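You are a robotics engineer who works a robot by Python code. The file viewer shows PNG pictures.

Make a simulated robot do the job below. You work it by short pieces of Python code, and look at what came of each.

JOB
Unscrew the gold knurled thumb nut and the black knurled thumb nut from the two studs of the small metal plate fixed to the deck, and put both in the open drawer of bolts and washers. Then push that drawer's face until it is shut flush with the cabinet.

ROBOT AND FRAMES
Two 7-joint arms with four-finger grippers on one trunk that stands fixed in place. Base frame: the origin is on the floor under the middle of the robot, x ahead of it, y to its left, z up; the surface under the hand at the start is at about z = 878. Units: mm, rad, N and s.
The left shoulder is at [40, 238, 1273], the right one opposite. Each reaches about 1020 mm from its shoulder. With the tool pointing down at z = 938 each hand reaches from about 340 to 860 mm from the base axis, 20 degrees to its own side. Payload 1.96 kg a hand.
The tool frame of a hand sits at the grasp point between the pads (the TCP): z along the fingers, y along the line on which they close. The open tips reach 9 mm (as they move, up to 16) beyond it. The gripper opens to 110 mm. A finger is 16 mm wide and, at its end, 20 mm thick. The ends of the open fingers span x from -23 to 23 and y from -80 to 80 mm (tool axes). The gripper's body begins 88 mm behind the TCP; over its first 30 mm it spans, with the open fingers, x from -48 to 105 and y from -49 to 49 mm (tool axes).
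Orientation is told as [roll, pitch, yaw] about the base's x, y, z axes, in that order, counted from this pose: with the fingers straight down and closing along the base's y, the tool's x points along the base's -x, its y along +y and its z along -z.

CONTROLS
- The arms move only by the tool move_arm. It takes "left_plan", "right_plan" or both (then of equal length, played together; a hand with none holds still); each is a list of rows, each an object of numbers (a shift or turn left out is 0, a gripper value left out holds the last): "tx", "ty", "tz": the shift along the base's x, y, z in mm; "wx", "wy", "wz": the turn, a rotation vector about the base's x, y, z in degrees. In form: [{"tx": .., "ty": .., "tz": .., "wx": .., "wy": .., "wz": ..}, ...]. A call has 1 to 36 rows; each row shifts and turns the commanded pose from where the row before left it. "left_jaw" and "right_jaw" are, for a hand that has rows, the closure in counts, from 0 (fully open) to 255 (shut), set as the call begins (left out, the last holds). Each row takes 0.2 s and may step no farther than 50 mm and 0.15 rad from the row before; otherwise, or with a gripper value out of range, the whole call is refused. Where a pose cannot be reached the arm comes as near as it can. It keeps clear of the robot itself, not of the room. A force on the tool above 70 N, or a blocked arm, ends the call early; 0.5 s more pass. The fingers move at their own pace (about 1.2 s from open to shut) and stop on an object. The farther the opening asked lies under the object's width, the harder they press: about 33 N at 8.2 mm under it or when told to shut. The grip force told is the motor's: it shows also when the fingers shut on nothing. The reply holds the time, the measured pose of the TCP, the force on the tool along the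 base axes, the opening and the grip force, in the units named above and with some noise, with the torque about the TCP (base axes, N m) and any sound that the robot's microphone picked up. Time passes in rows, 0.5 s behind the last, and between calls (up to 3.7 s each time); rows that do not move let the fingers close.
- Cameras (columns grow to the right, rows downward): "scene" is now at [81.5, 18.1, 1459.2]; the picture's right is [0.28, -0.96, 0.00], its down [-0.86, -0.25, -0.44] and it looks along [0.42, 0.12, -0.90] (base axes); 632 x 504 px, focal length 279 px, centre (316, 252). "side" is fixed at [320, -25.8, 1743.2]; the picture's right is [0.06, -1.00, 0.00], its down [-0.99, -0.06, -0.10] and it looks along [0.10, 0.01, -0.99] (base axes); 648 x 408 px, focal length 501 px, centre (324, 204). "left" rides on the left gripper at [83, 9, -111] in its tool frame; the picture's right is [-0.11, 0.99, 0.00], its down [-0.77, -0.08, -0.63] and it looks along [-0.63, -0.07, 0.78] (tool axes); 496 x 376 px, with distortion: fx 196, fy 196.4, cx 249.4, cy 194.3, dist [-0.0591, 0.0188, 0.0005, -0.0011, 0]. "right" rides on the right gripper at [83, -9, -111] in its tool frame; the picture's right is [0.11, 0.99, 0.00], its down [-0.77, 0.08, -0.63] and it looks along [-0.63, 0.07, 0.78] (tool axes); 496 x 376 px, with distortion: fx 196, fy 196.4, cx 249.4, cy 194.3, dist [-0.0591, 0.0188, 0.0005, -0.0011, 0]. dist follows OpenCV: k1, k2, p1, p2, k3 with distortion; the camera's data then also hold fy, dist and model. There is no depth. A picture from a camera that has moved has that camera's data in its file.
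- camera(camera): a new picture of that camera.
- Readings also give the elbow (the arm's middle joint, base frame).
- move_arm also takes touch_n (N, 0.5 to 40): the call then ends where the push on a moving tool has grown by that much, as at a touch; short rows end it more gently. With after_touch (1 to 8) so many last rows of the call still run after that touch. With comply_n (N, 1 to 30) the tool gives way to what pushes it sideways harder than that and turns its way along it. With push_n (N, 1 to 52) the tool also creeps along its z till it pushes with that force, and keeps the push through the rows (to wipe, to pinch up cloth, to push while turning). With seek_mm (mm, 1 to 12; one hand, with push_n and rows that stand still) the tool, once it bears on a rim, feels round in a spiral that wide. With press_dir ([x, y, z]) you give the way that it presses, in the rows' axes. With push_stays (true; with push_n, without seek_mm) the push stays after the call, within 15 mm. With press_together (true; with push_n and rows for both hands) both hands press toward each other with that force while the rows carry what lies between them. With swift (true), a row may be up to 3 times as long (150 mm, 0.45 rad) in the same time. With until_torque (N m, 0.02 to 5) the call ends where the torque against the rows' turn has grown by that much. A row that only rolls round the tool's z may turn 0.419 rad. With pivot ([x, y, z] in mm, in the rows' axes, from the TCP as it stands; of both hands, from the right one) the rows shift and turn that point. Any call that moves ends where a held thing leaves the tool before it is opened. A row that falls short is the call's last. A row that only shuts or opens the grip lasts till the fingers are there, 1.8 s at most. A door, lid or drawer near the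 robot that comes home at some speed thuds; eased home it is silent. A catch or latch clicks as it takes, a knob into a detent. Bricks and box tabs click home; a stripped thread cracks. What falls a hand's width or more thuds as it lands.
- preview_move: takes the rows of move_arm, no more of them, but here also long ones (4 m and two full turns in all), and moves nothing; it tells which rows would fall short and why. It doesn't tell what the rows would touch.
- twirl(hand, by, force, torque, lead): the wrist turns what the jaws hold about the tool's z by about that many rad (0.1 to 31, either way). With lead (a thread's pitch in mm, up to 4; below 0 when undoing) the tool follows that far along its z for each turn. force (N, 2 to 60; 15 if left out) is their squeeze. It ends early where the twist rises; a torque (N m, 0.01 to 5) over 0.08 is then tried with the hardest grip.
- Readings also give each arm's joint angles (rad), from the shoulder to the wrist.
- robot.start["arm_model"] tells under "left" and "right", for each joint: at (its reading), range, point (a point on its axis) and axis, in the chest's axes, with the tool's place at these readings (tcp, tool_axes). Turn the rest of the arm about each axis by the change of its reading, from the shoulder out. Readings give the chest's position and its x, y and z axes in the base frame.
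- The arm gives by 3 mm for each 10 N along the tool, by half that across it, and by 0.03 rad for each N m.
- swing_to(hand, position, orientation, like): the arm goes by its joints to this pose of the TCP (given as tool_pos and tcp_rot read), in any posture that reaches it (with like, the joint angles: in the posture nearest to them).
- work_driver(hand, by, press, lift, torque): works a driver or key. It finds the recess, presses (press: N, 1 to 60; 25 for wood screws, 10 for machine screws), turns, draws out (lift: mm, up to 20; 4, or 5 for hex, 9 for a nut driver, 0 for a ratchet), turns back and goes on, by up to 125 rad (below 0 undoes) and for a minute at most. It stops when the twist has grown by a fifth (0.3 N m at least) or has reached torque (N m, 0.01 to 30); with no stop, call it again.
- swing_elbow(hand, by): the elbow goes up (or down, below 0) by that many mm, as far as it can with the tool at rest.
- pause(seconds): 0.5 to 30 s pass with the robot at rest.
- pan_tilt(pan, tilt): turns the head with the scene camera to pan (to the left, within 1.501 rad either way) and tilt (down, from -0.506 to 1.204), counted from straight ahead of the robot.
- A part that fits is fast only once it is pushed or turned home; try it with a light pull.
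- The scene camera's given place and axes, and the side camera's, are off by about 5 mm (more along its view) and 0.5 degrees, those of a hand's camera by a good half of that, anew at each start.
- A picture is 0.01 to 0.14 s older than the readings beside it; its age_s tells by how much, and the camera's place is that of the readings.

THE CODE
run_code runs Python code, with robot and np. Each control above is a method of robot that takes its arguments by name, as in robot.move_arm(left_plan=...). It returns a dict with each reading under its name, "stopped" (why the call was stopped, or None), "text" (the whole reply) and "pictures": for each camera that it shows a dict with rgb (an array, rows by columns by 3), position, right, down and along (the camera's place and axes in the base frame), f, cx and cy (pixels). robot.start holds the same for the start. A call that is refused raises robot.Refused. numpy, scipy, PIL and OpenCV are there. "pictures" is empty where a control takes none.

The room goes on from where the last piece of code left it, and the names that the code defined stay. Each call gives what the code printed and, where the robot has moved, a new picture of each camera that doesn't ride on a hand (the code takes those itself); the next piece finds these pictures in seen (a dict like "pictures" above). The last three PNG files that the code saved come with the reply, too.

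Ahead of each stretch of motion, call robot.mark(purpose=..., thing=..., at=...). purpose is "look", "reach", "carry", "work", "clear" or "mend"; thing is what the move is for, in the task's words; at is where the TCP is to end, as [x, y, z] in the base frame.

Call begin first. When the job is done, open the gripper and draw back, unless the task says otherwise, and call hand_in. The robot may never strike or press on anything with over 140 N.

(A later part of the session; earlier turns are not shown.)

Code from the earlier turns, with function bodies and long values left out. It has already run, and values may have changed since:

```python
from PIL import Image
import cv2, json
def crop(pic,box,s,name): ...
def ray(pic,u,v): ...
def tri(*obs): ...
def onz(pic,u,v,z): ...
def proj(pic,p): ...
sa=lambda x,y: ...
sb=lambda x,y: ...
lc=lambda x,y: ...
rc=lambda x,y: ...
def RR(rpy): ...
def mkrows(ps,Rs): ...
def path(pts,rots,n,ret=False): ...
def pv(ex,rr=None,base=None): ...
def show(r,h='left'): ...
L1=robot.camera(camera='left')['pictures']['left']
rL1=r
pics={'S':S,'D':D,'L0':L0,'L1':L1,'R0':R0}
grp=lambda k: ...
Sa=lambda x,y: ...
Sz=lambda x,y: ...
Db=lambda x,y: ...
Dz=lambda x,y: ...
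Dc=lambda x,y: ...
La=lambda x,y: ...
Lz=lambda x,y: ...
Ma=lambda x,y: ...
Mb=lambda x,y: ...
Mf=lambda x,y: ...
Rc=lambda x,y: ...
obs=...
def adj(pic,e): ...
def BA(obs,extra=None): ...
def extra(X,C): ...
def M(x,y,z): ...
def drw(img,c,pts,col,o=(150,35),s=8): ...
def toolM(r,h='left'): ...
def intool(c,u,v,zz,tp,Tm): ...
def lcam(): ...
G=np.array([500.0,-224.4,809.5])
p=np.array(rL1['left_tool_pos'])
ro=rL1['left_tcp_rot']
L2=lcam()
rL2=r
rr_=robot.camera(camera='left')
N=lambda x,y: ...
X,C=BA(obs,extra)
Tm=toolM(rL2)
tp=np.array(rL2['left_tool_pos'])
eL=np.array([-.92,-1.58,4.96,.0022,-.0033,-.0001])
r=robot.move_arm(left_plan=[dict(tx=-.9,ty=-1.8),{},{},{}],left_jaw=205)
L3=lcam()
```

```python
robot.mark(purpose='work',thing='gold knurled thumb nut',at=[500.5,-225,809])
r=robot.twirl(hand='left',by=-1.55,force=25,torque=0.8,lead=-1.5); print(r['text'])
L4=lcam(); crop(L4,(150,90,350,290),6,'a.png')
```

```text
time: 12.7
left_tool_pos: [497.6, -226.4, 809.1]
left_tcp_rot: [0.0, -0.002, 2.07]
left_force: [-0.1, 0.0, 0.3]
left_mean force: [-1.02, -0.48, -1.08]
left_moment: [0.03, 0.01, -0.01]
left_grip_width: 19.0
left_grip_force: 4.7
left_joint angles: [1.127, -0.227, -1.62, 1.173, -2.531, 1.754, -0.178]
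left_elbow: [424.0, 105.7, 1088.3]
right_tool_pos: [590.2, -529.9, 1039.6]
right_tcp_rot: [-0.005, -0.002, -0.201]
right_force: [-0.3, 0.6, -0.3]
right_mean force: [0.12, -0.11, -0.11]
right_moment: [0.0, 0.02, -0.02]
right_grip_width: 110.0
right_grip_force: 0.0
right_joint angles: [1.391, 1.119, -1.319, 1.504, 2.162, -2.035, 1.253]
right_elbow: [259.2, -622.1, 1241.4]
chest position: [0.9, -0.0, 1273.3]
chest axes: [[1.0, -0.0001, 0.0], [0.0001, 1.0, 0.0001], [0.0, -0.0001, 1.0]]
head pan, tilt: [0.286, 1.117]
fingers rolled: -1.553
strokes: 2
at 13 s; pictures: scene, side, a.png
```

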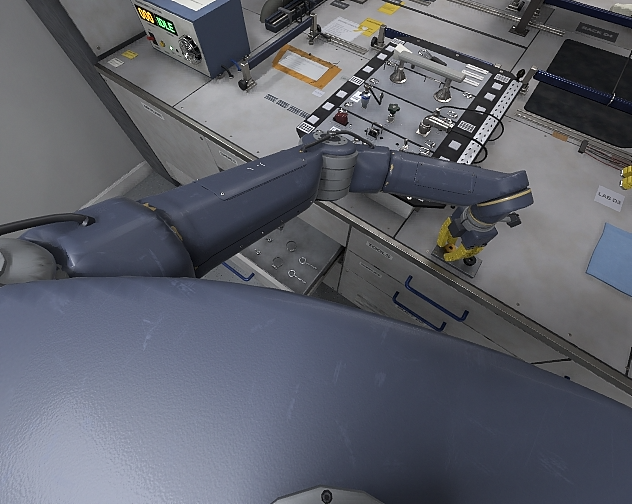

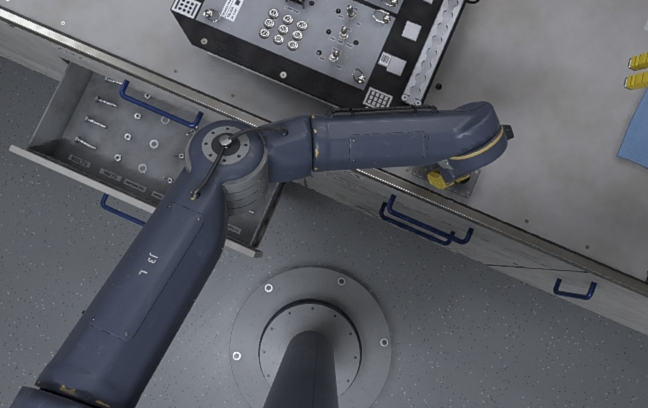

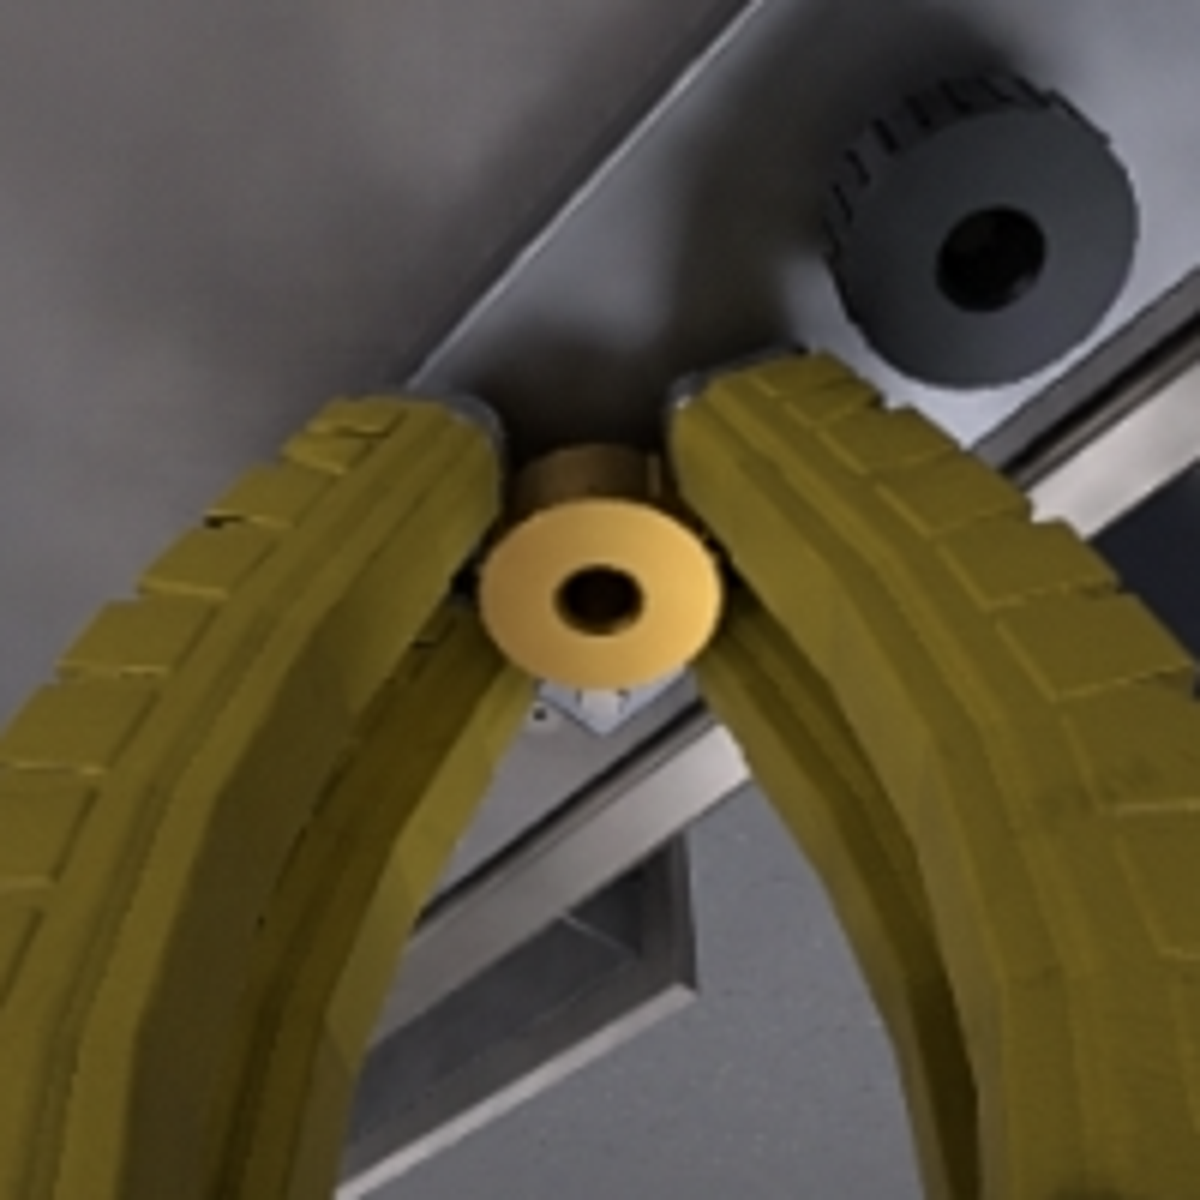

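```python
rL4=r
for n in ('gold','black','ps2','pc2','scr0','faceRi'): print(n,((proj(L4,X[n])-[150,90])*6).round())
print(onz(L4,150+599/6,90+600/6,807.5),onz(L4,150+992/6,90+259/6,806.5),onz(L4,150+597/6,90+736/6,786.3),onz(L4,150+540/6,90+713/6,777.2))
print(onz(L3,150+593/6,90+583/6,807.2),onz(L3,150+173/6,90+260/6,806.5))
crop(L4,(0,0,496,376),3,'a.png')
a=np.hstack([L3['rgb'][150:220,215:285],L4['rgb'][150:220,215:285]]).astype(float)
Image.fromarray((255*(a/255)**.6).astype(np.uint8)).resize((1680,840),Image.BICUBIC).save('b.png')
```

```text
gold [588. 583.]
black [976. 225.]
ps2 [588. 687.]
pc2 [594. 726.]
scr0 [532. 710.]
faceRi [672. 981.]
[ 498.4 -223.4  807.5] [ 478.9 -276.   806.5] [ 482.3 -183.7  786.3] [ 489.4 -176.7  777.2]
[ 502.2 -224.4  807.2] [ 483.2 -277.3  806.5]
at 13 s; pictures: a.png, b.png
```

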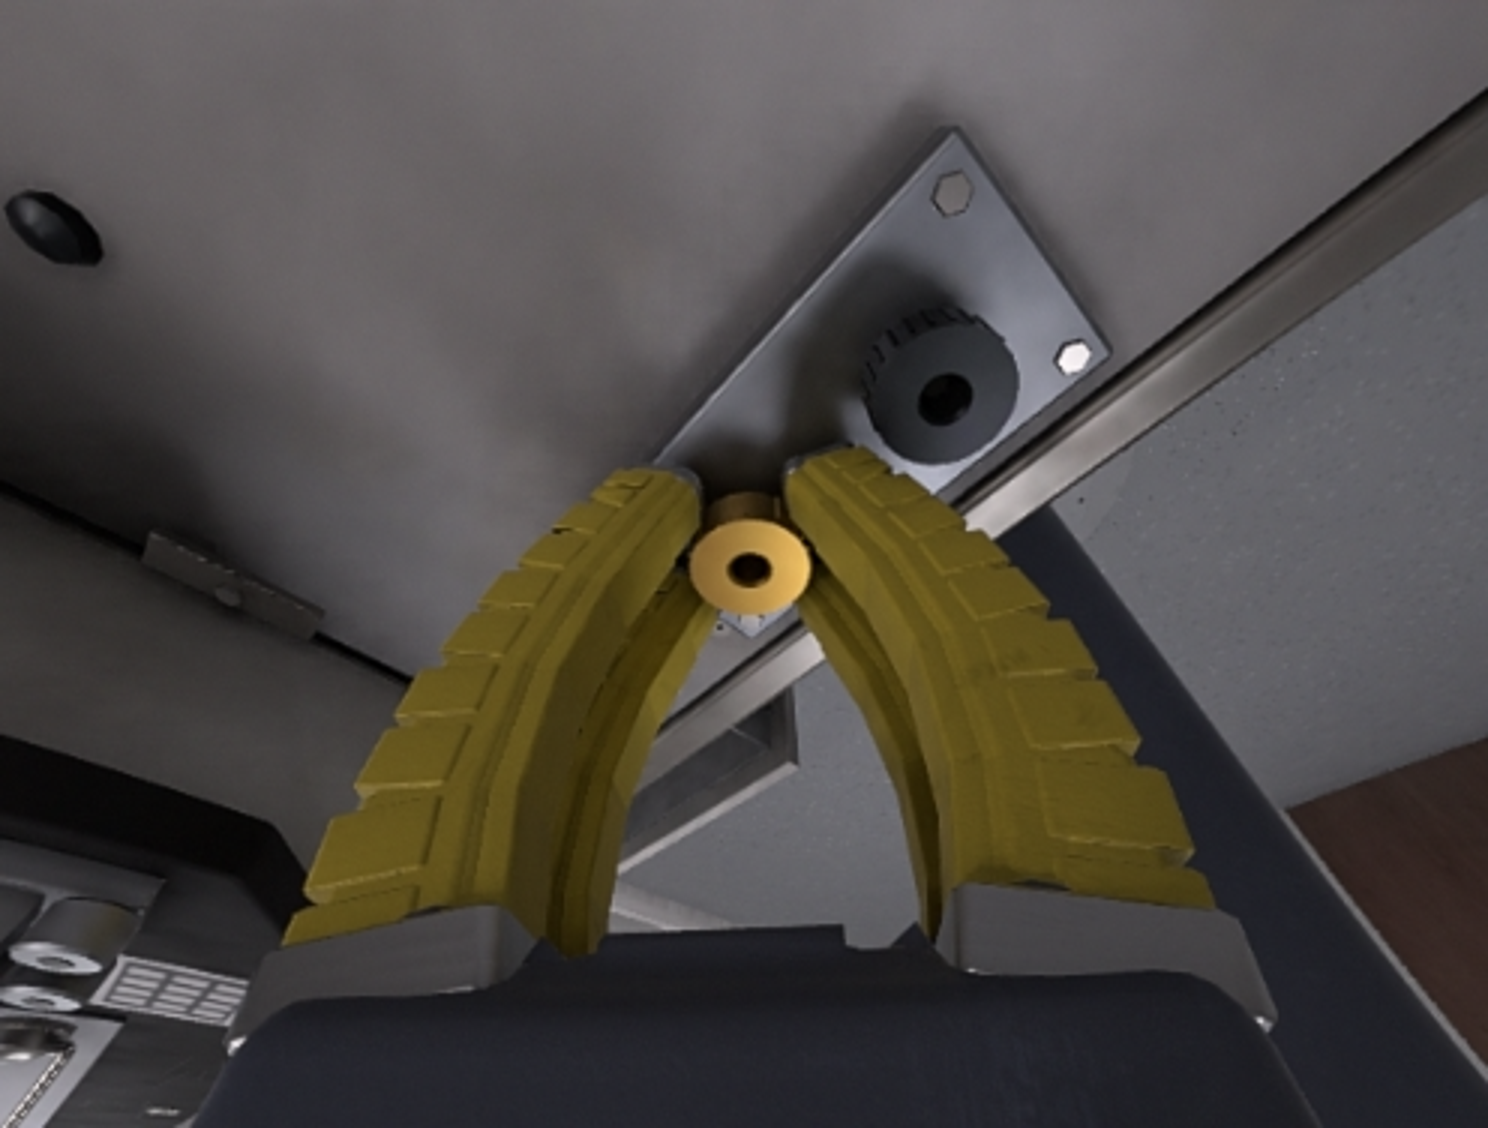

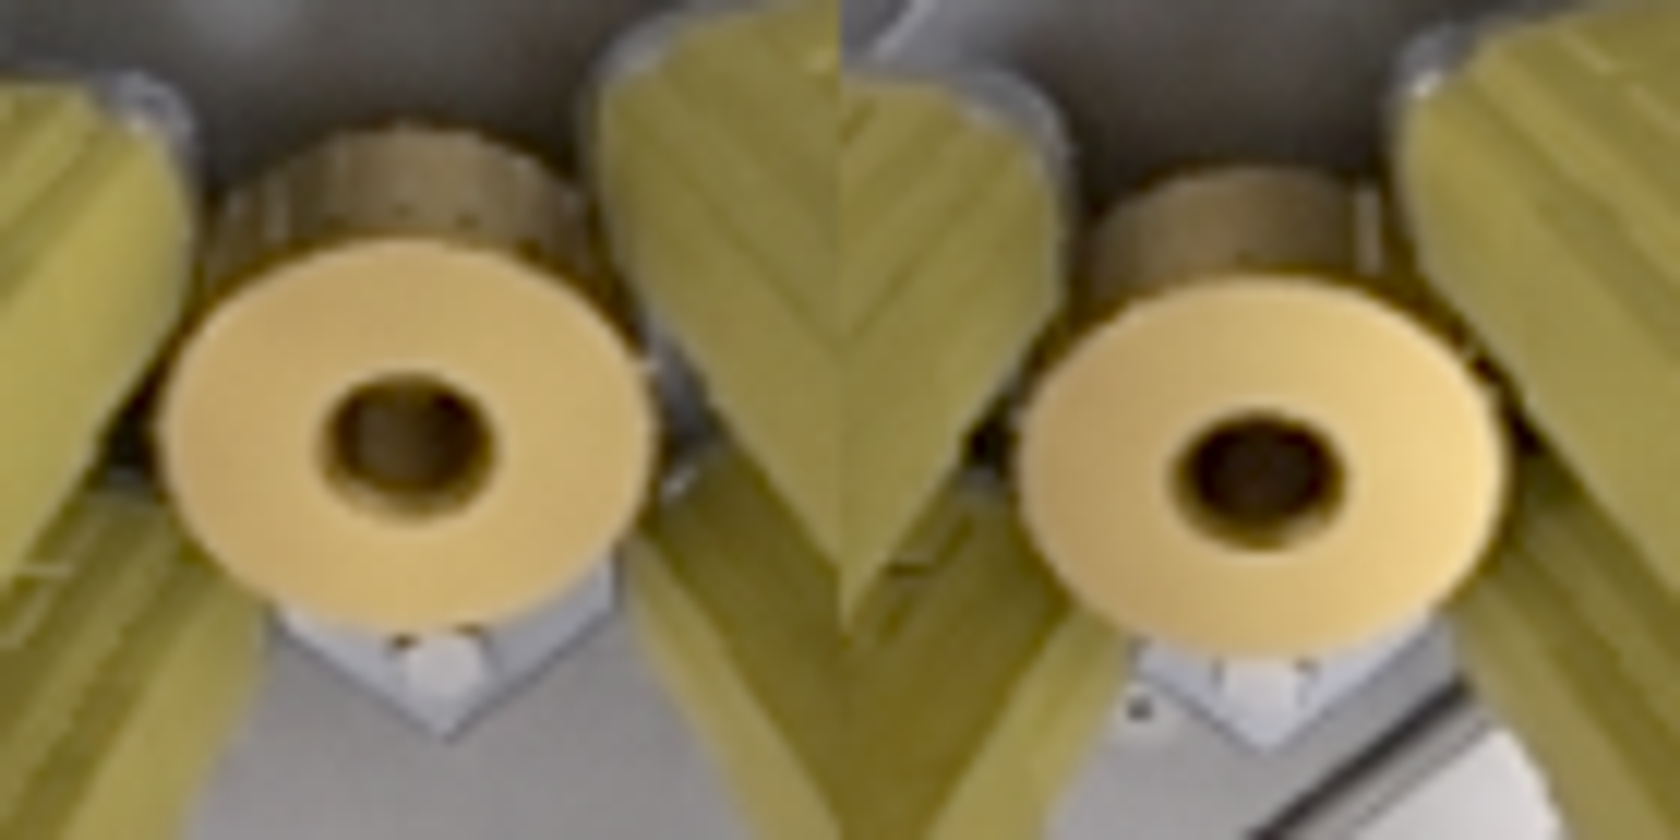

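```python
r=robot.twirl(hand='left',by=-14,force=15,lead=-1.5); print(r['text'])
L5=lcam(); crop(L5,(150,90,350,290),6,'a.png')
```

```text
time: 46.7
left_tool_pos: [497.8, -226.0, 815.6]
left_tcp_rot: [-0.004, 0.008, -2.771]
left_force: [0.4, 0.1, -0.2]
left_mean force: [-0.24, -0.11, -1.66]
left_moment: [0.04, -0.01, 0.01]
left_grip_width: 18.4
left_grip_force: 4.7
left_joint angles: [1.311, -0.26, -1.883, 1.182, -2.161, 1.499, 1.438]
left_elbow: [442.0, 95.5, 1154.7]
right_tool_pos: [590.2, -529.8, 1039.6]
right_tcp_rot: [-0.005, -0.002, -0.201]
right_force: [-0.4, -0.3, 0.1]
right_mean force: [-0.15, -0.4, -0.07]
right_moment: [0.04, 0.02, -0.01]
right_grip_width: 110.0
right_grip_force: 0.0
right_joint angles: [1.391, 1.119, -1.319, 1.504, 2.162, -2.035, 1.253]
right_elbow: [259.2, -622.1, 1241.4]
chest position: [0.9, 0.1, 1273.3]
chest axes: [[1.0, 0.0, 0.0], [0.0, 1.0, 0.0], [0.0, 0.0, 1.0]]
head pan, tilt: [0.286, 1.117]
fingers rolled: -13.998
strokes: 6
at 47 s; pictures: scene, side, a.png
```

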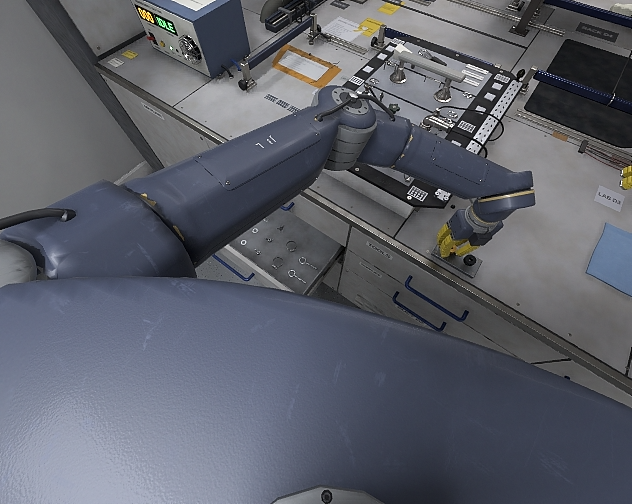

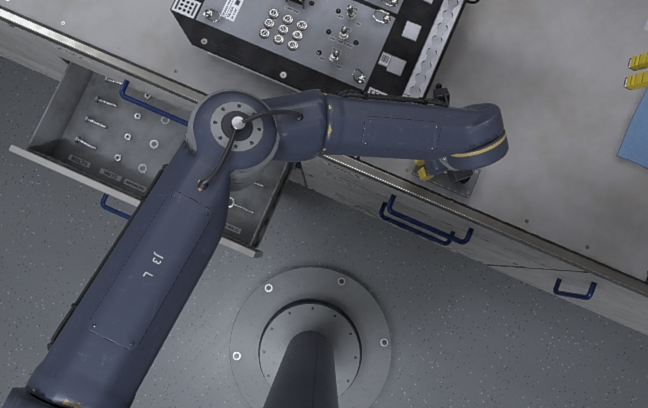

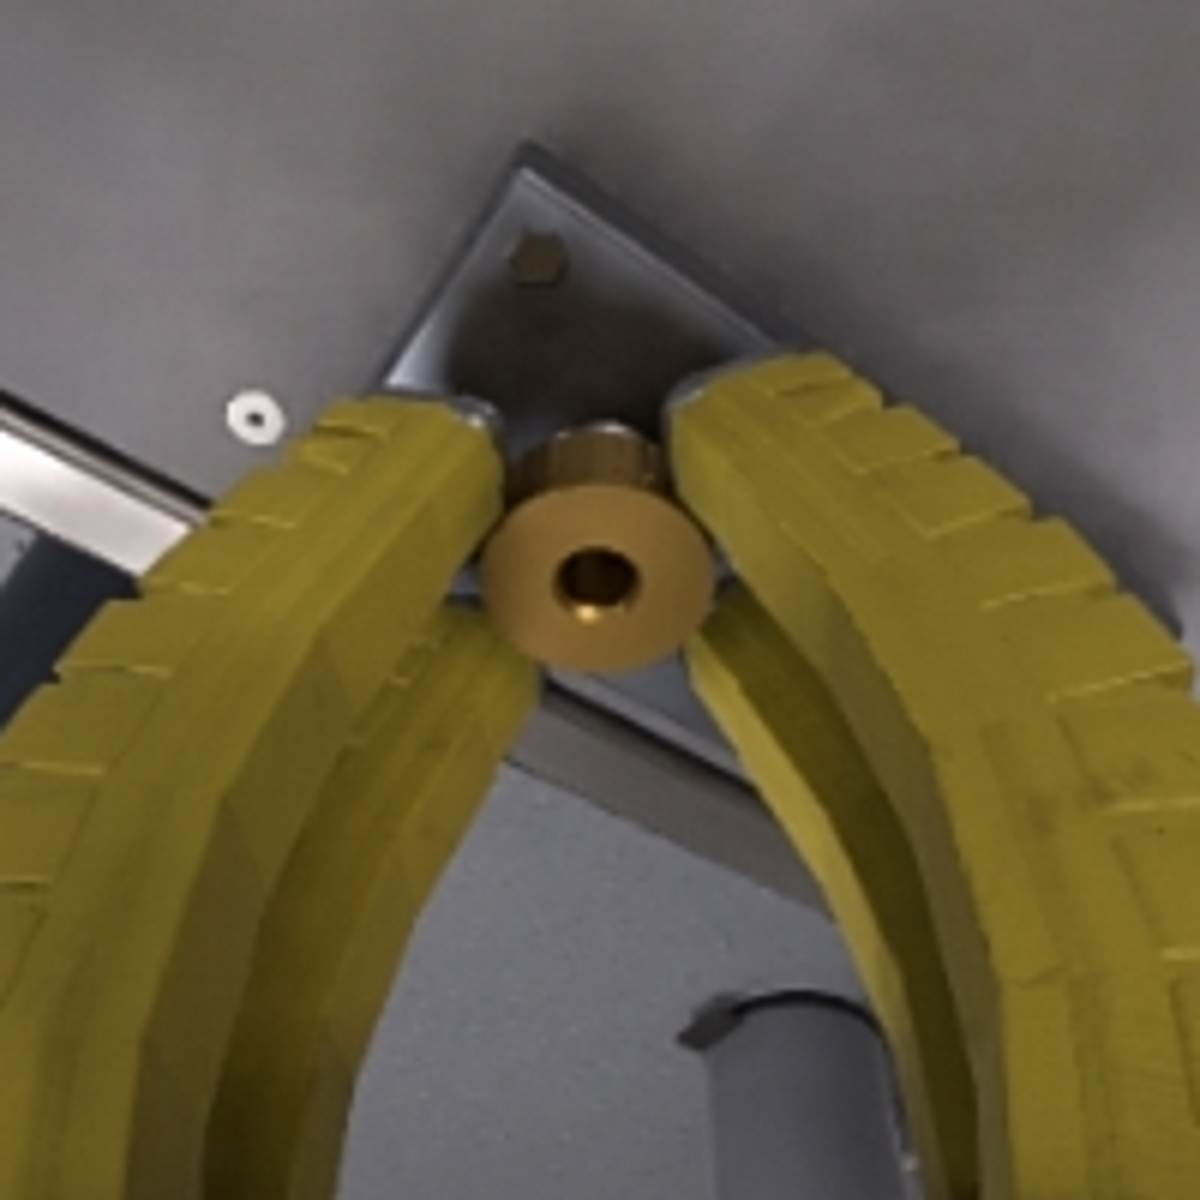

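```python
rL5=r
def lavg(n=4):
    ps=[lcam() for _ in range(n)]; q=dict(ps[0]); q['rgb']=np.mean([p['rgb'] for p in ps],0).astype(np.uint8)
    q['position']=np.mean([p['position'] for p in ps],0); return q
L5=lavg()
a=np.hstack([L3['rgb'][150:220,215:285],L5['rgb'][150:220,215:285]]).astype(float)
Image.fromarray((255*(a/255)**.7).astype(np.uint8)).resize((1680,840),Image.BICUBIC).save('b.png')
for n in ('gold','ps1','pc1','scr0'): print(n,((proj(L5,X[n])-[150,90])*6).round())
print(onz(L5,150+539/6,90+260/6,789.3),onz(L5,150+524/6,90+166/6,786.3),onz(L5,150+255/6,90+418/6,777.2))
for z in (807,809,811,813): print(onz(L5,150+597/6,90+585/6,z),np.linalg.norm(onz(L5,150+481/6,90+585/6,z)-onz(L5,150+714/6,90+580/6,z)))
print(np.linalg.norm(onz(L3,150+470/6,90+583/6,807.2)-onz(L3,150+715/6,90+580/6,807.2)))
crop(seen['scene'],(425,218,500,285),12,'a.png')
```

```text
gold [610. 540.]
ps1 [550. 222.]
pc1 [532. 127.]
scr0 [260. 399.]
[ 525.1 -209.7  789.3] [ 534.4 -205.6  786.3] [ 487.7 -176.5  777.2]
[ 493.4 -225.3  807. ] 28.82099928871308
[ 494.9 -224.9  809. ] 28.31342437784592
[ 496.3 -224.6  811. ] 27.872746545685104
[ 497.8 -224.2  813. ] 27.36512378923216
28.50298230010326
at 47 s; pictures: b.png, a.png
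```

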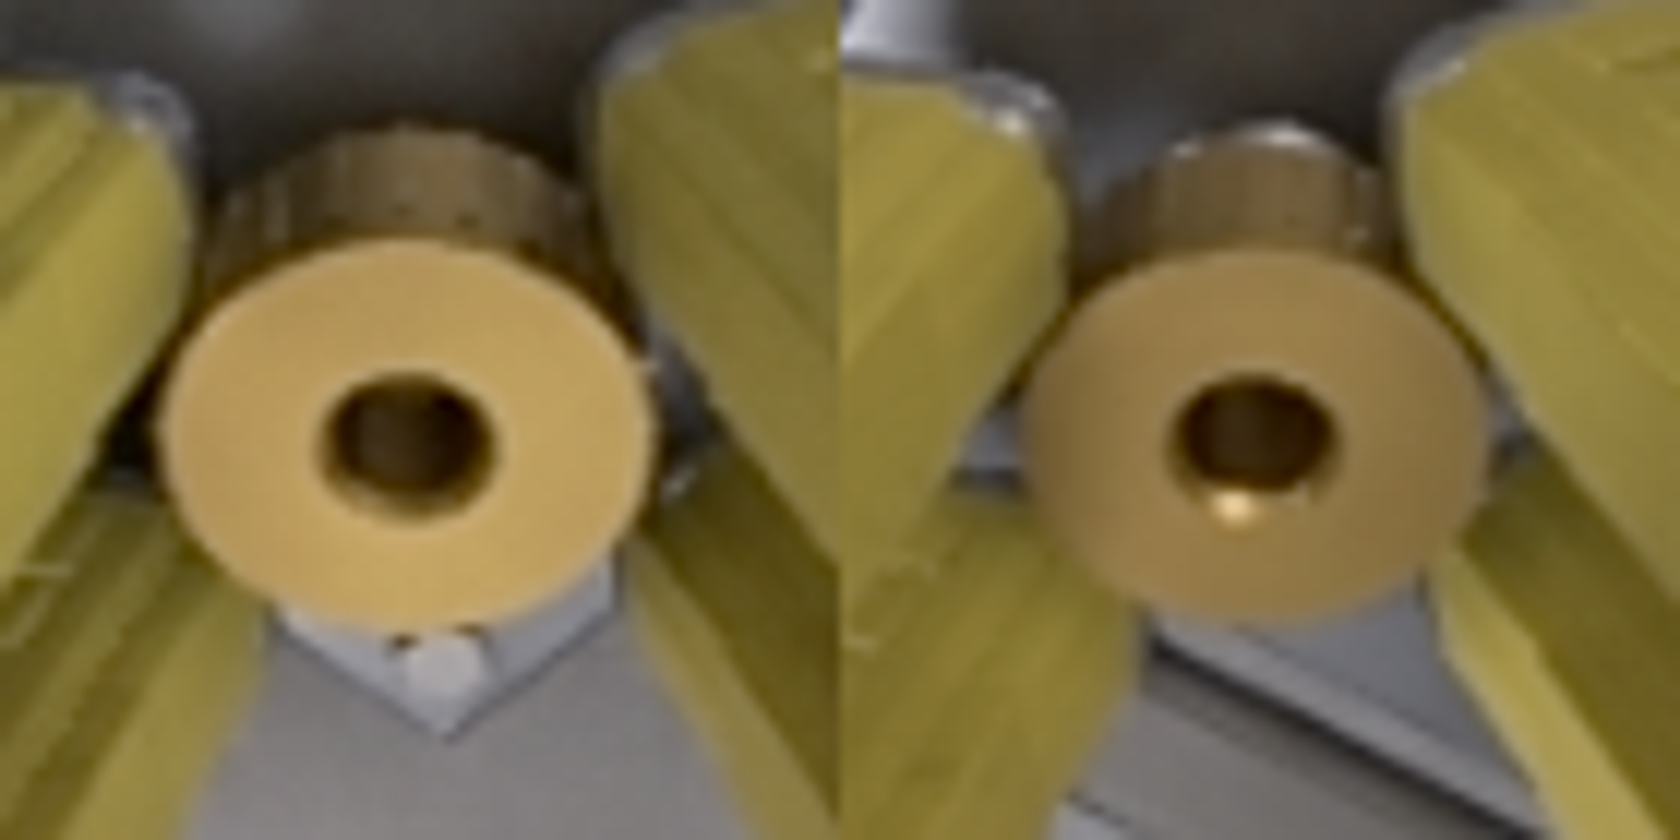

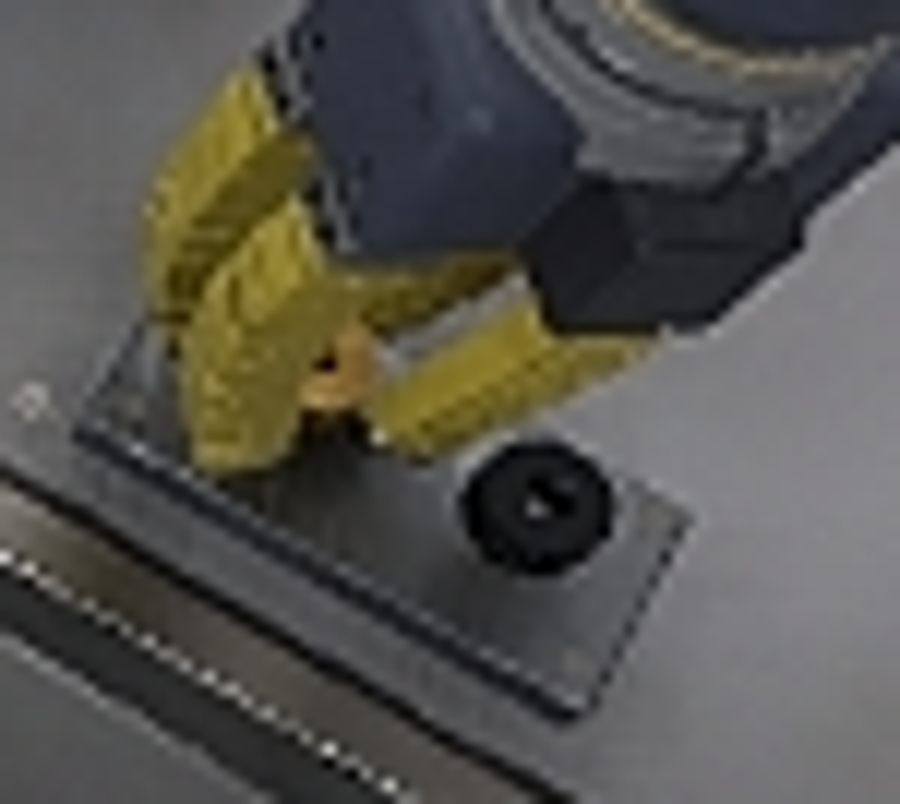

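```python
robot.mark(purpose='work',thing='gold knurled thumb nut',at=[498,-226,816])
r=robot.move_arm(left_plan=[dict(wz=-4),dict(wz=-8,tz=-1.5)]+[dict(wz=-23)]*7+[dict(wz=-8,tz=-2)],left_jaw=206); show(r)
r=robot.twirl(hand='left',by=-19,force=15,lead=-1.25); print(r['text'])
L6=lavg(); crop(L6,(150,90,350,290),6,'a.png')
```

```text
t 49.1 stop None pos [498.0, -227.6, 811.9] rot [-0.009, 0.006, 0.344] F [0.6, -0.1, 0.8] M [0.0, 0.01, -0.01] w 22.9 gf 3.7 q [1.431, -0.305, -2.087, 1.183, -1.861, 1.262, -1.639]
time: 89.6
left_tool_pos: [498.3, -226.3, 818.9]
left_tcp_rot: [0.016, -0.004, -2.623]
left_force: [-0.4, 0.3, -1.2]
left_mean force: [-0.31, -0.22, -1.9]
left_moment: [0.02, -0.02, -0.02]
left_grip_width: 17.9
left_grip_force: 4.8
left_joint angles: [1.36, -0.26, -1.95, 1.204, -2.054, 1.4, 1.639]
left_elbow: [449.1, 96.9, 1170.4]
right_tool_pos: [590.2, -529.8, 1039.6]
right_tcp_rot: [-0.005, -0.002, -0.201]
right_force: [0.5, -0.1, -1.1]
right_mean force: [0.05, -0.21, 0.14]
right_moment: [0.04, 0.03, -0.03]
right_grip_width: 110.0
right_grip_force: 0.2
right_joint angles: [1.391, 1.119, -1.319, 1.504, 2.162, -2.033, 1.253]
right_elbow: [259.2, -622.1, 1241.4]
chest position: [0.9, 0.1, 1273.3]
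chest axes: [[1.0, 0.0, 0.0], [0.0, 1.0, 0.0], [0.0, 0.0, 1.0]]
head pan, tilt: [0.286, 1.117]
fingers rolled: -19.007
strokes: 7
at 90 s; pictures: scene, side, a.png
```

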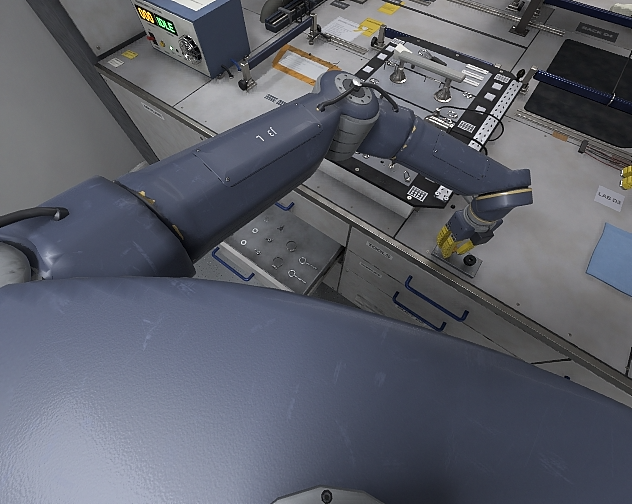

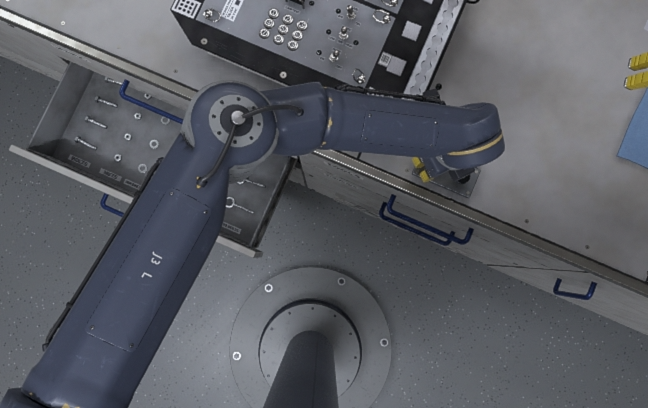

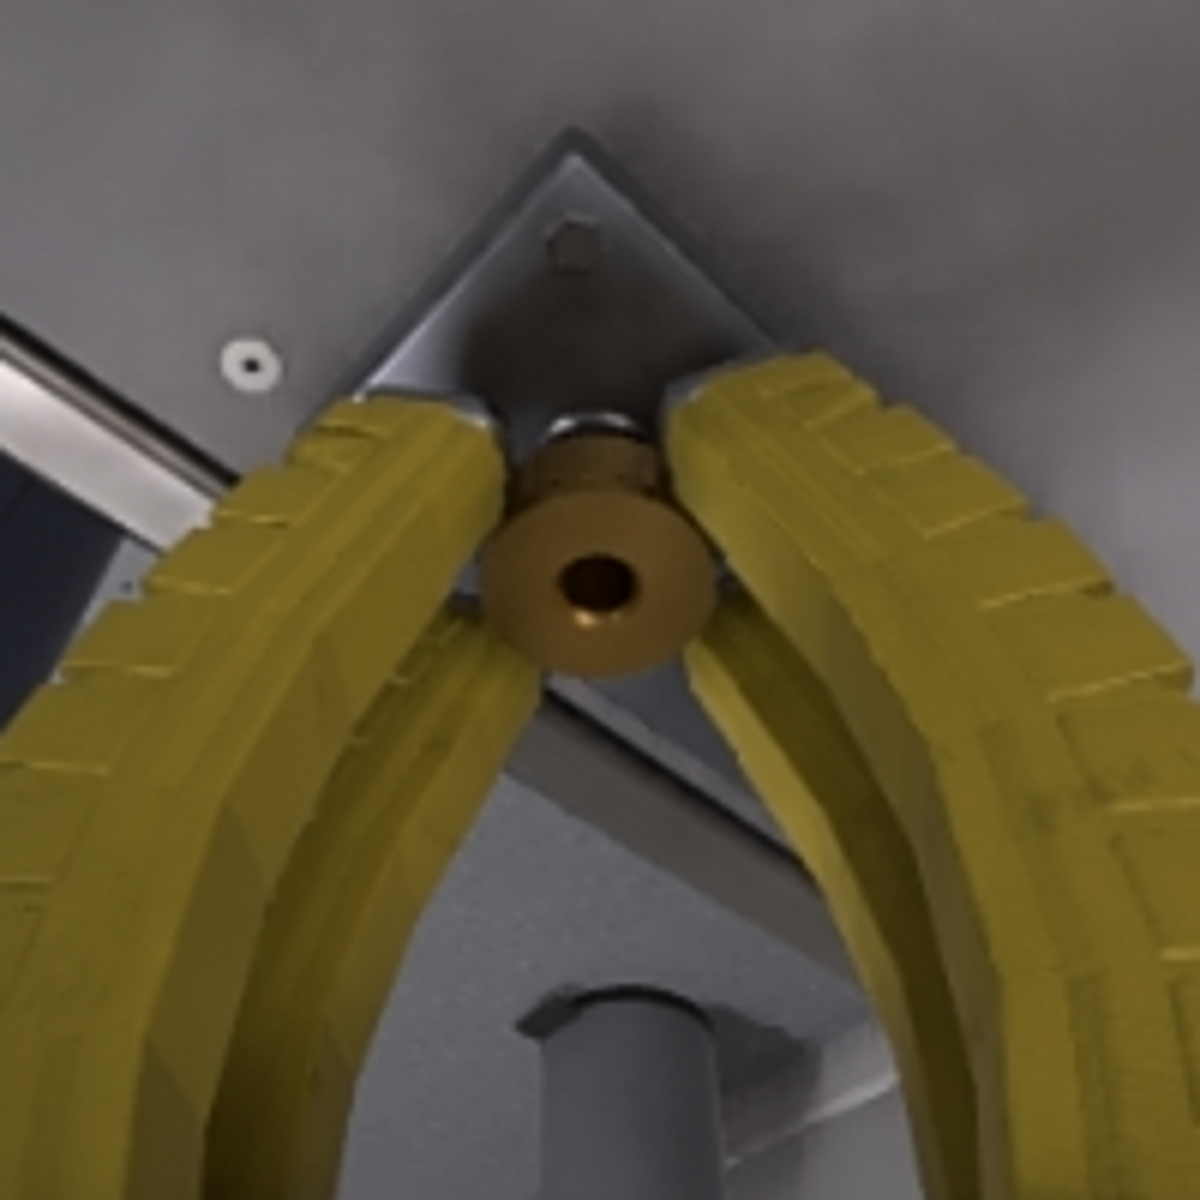

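```python
robot.mark(purpose='work',thing='gold knurled thumb nut',at=[498,-226,822])
r=robot.move_arm(left_plan=[dict(wz=-4),dict(wz=-8,tz=-1.5)]+[dict(wz=-23)]*7+[dict(wz=-8,tz=-2)],left_jaw=206); show(r)
r=robot.twirl(hand='left',by=-28,force=15,lead=-1.25); print(r['text'])
L7=lavg(); crop(L7,(150,90,350,290),6,'a.png')
```

```text
t 92.0 stop None pos [496.4, -225.0, 814.2] rot [0.011, -0.008, 0.501] F [0.8, 0.1, -0.4] M [-0.03, 0.0, -0.02] w 22.2 gf 3.7 q [1.436, -0.319, -2.091, 1.175, -1.866, 1.292, -1.492]
time: 99.5
left_tool_pos: [499.5, -225.6, 821.0]
left_tcp_rot: [0.003, 0.016, -1.239]
left_force: [0.5, 0.4, -0.1]
left_moment: [0.02, 0.02, -0.01]
left_grip_width: 9.0
left_grip_force: 34.6
left_joint angles: [1.175, -0.236, -1.656, 1.173, -2.471, 1.751, 2.813]
left_elbow: [430.5, 103.0, 1107.0]
right_tool_pos: [590.1, -529.8, 1039.6]
right_tcp_rot: [-0.005, -0.002, -0.201]
right_force: [0.2, 0.3, -0.2]
right_moment: [0.03, -0.01, 0.01]
right_grip_width: 110.0
right_grip_force: 0.1
right_joint angles: [1.391, 1.119, -1.319, 1.504, 2.162, -2.033, 1.253]
right_elbow: [259.2, -622.1, 1241.4]
chest position: [0.9, 0.1, 1273.3]
chest axes: [[1.0, 0.0, 0.0], [0.0, 1.0, 0.0], [0.0, 0.0, 1.0]]
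head pan, tilt: [0.286, 1.117]
fingers rolled: -4.538
strokes: 2
stopped: it has come off its thread and is still held
at 100 s; pictures: scene, side, a.png
```

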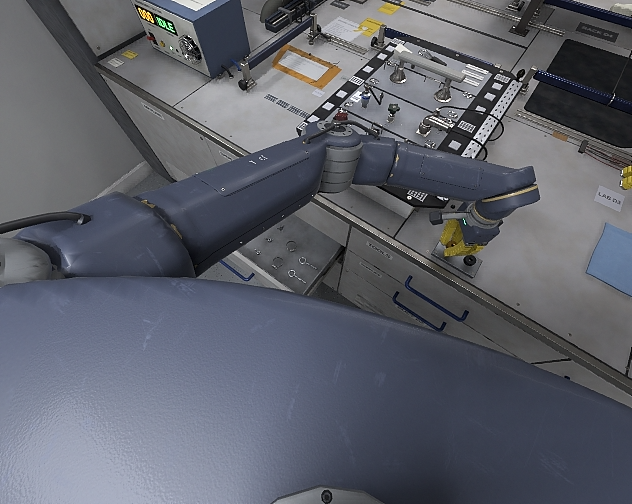

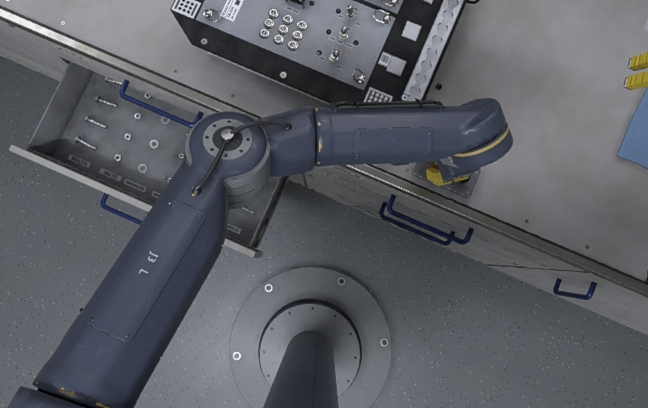

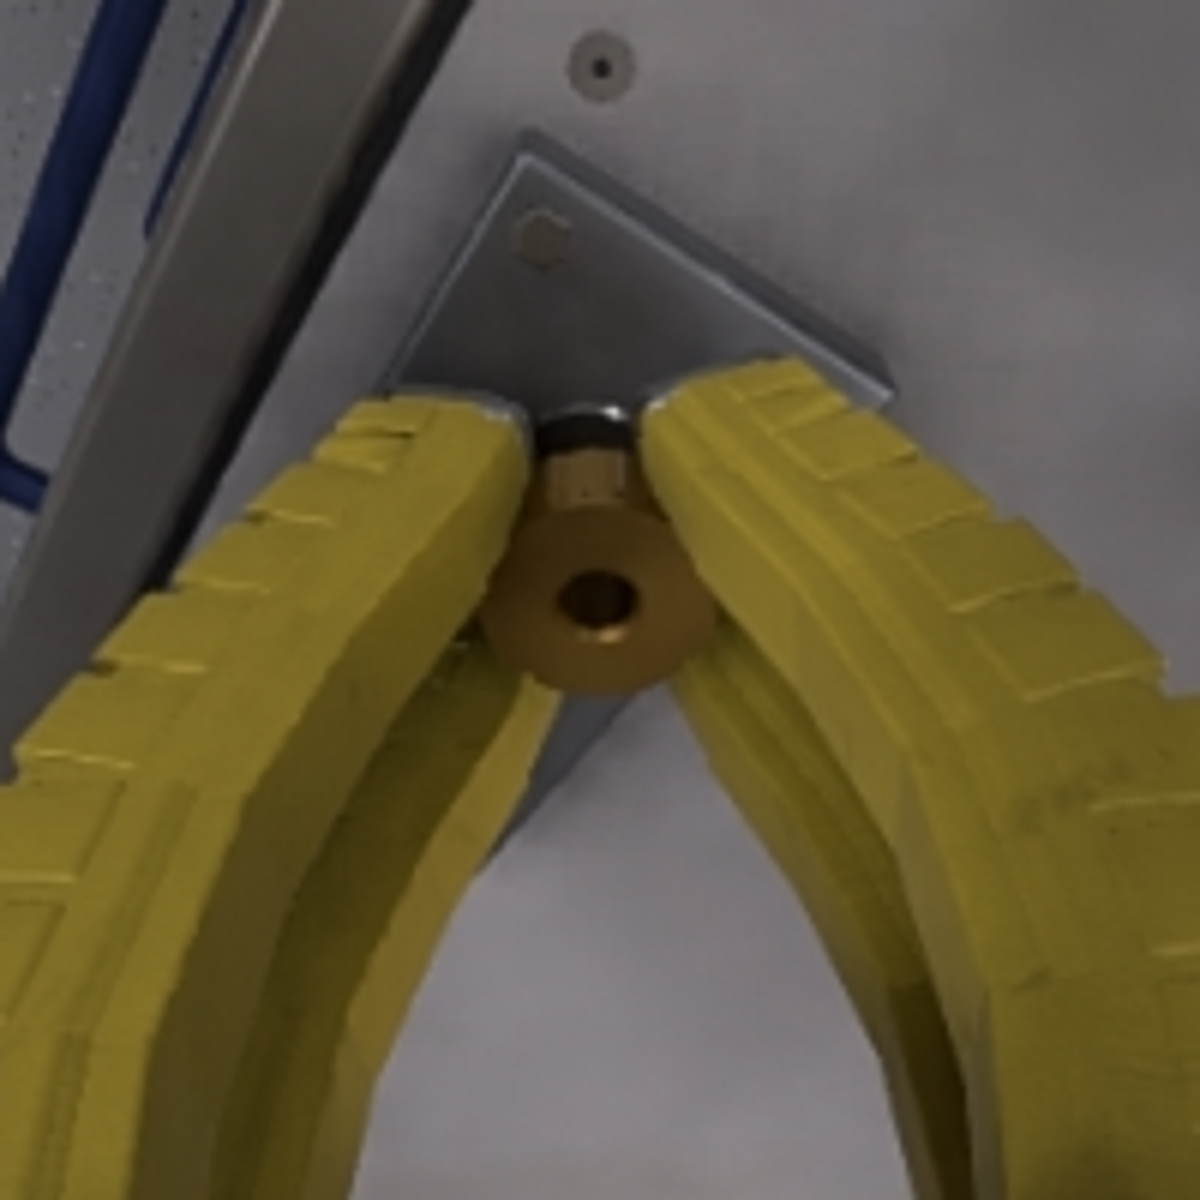

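```python
rG=r
dv=X['faceLi']-X['faceRi']; ang=np.arctan2(dv[0],dv[1]); print(np.degrees(ang))
nv=np.array([np.cos(ang),-np.sin(ang),0]); sv=np.array([np.sin(ang),np.cos(ang),0])
W=lambda n,s,z: n*nv+s*sv+np.array([0,0,z])
NS=lambda p: np.array([np.dot(p,nv),np.dot(p,sv),p[2]]).round(1)
for n in X: print(n,NS(X[n]),end='; ')
def rect(pic,z,n0=220,n1=520,s0=200,s1=880,k=2):
    nn,ss=np.meshgrid(np.arange(n1,n0,-1/k),np.arange(s1,s0,-1/k),indexing='ij')
    q=nn[...,None]*nv+ss[...,None]*sv+np.array([0,0,z])-pic['position']
    x=(q@pic['right'])/(q@pic['along']); y=(q@pic['down'])/(q@pic['along'])
    if 'dist' in pic:
        k1,k2,p1,p2,_=pic['dist']; r2=x*x+y*y; g=1+k1*r2+k2*r2*r2
        x,y=x*g+2*p1*x*y+p2*(r2+2*x*x),y*g+p1*(r2+2*y*y)+2*p2*x*y
    im=cv2.remap(np.ascontiguousarray(pic['rgb']),(pic['cx']+pic['f']*x-.5).astype(np.float32),(pic['cy']+pic.get('fy',pic['f'])*y-.5).astype(np.float32),cv2.INTER_CUBIC)
    return im,(lambda n,s:(int((s1-s)*k),int((n1-n)*k)))
ims=[]
for cam in ('D','L0'):
    im,f=rect(C[cam],459)
    for n_,s_ in ((356,570),(366,312),(356,640)):
        cv2.circle(im,f(n_,s_),30,(255,200,0),1); cv2.rectangle(im,f(n_-35,s_-23),f(n_+35,s_+23),(0,255,0),1)
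    ims.append(im)
Image.fromarray(np.vstack(ims)).save('a.png')
print('\nedge',NS(onz(C['L1'],528/3,0,765)),NS(onz(C['L1'],655/3,0,777)),NS(onz(C['D'],*sb(1560,527)[1:],777)))
p=np.array(rG['left_tool_pos']); y0=rG['left_tcp_rot'][2]; y1=-ang-np.pi/2
def carry(p,y0,y1,n_,s_,N=30):
    a=NS(p); ys=[y0,y0,y0+(y1-y0)*.25,y0+(y1-y0)*.8,y1,y1]
    return path([p,p+[0,0,32],W(445,a[1]+70,872),W(362,max(s_-280,130),790),W(n_,s_-18,640),W(n_,s_,512)],[[0,0,y] for y in ys],N,True)
rows,ps,rs=carry(p,y0,y1,356,570)
print(np.array([NS(q) for q in ps]))
print(robot.preview_move(left_plan=rows+[dict(tz=-40)])['text'])
print(robot.preview_move(left_plan=carry(p,y0,y1,356,640)[0]+[dict(tz=-40)])['text'])
```

```text
19.883387302947778
gold [547.2 -41.4 807.2]; black [547.6 -97.6 805.6]; pc1 [576.7 -10.  786.4]; pc2 [517.8  -9.9 786.3]; pc3 [ 576.9 -129.1  786.3]; pc4 [ 517.9 -128.4  786.3]; ps1 [569.5 -17.1 789.3]; ps2 [525.6 -17.3 789.3]; ps3 [ 569.4 -121.7  789.3]; ps4 [ 525.2 -121.5  789.3]; eye1 [400.7 360.4 463.4]; eye2 [333.2 360.7 462.7]; clip1 [426.  437.2 464.2]; clip2 [338.1 434.3 463.8]; wash1 [393.7 605.4 457. ]; wash2 [324.3 605.4 456.9]; wash3 [462.7 604.9 456.9]; nut1 [324.2 674.5 461.7]; nut2 [384.1 674.8 461.7]; nut3 [444.  674.3 461.7]; wing1 [323.2 523.4 465.3]; wing2 [392.6 523.2 467.5]; faceLo [238.1 859.7 586.3]; faceLi [250.9 859.3 586.5]; faceRi [250.9 229.3 589.6]; faceRbi [250.3 231.9 447.1]; scr0 [5.218e+02 6.000e-01 7.772e+02]; scr1 [522.6 125.1 777.3]; scr2 [522.7 250.2 777.3]; scr3 [522.9 374.9 777.3]; hole [700.8   7.9 778.7]; rail1 [615.4  63.4 886.3]; rail2 [615.7  38.4 886.4]; hUR [451.1 453.3 675.7]; hUL [451.  628.3 674.4]; hOL [201.9 614.  549.7]; hOR [202.  456.6 518.5]; hT [449.5  -7.2 671.9]; 
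edge [ 504.7 -159.6  765. ] [ 484.1 -131.8  777. ] [ 490.4 -247.6  777. ]
[[546.5 -42.3 821. ]
 [546.5 -42.3 826. ]
 [546.5 -42.3 840.7]
 [546.2 -42.2 854.1]
 [533.8 -36.8 861. ]
 [503.2 -21.6 866.9]
 [466.2   2.3 870.8]
 [444.   30.4 872. ]
 [433.7  59.8 869.7]
 [423.1  90.8 863.9]
 [412.5 123.  855.3]
 [401.9 155.9 844.5]
 [391.6 189.  832.2]
 [381.7 221.8 818.9]
 [372.3 253.8 805.4]
 [363.5 284.6 792.3]
 [356.3 315.9 779.5]
 [352.  351.1 766. ]
 [349.9 388.2 751.6]
 [349.7 425.6 736.2]
 [350.6 461.5 719.5]
 [352.3 493.9 701.5]
 [354.1 521.2 681.8]
 [355.5 541.4 660.5]
 [356.  552.9 637.2]
 [356.  559.8 609.7]
 [356.  565.  579.8]
 [356.  568.2 552.2]
 [356.  569.6 530.5]
 [356.  570.  516.7]
 [356.  570.  512. ]]
every row is in reach
left hand would fall short: row 31 (row 31: the arm is stretched; short by 19.0 mm and 0.0 rad; no clear posture reaches the last pose from here)
at 100 s; pictures: scene, side, a.png
```

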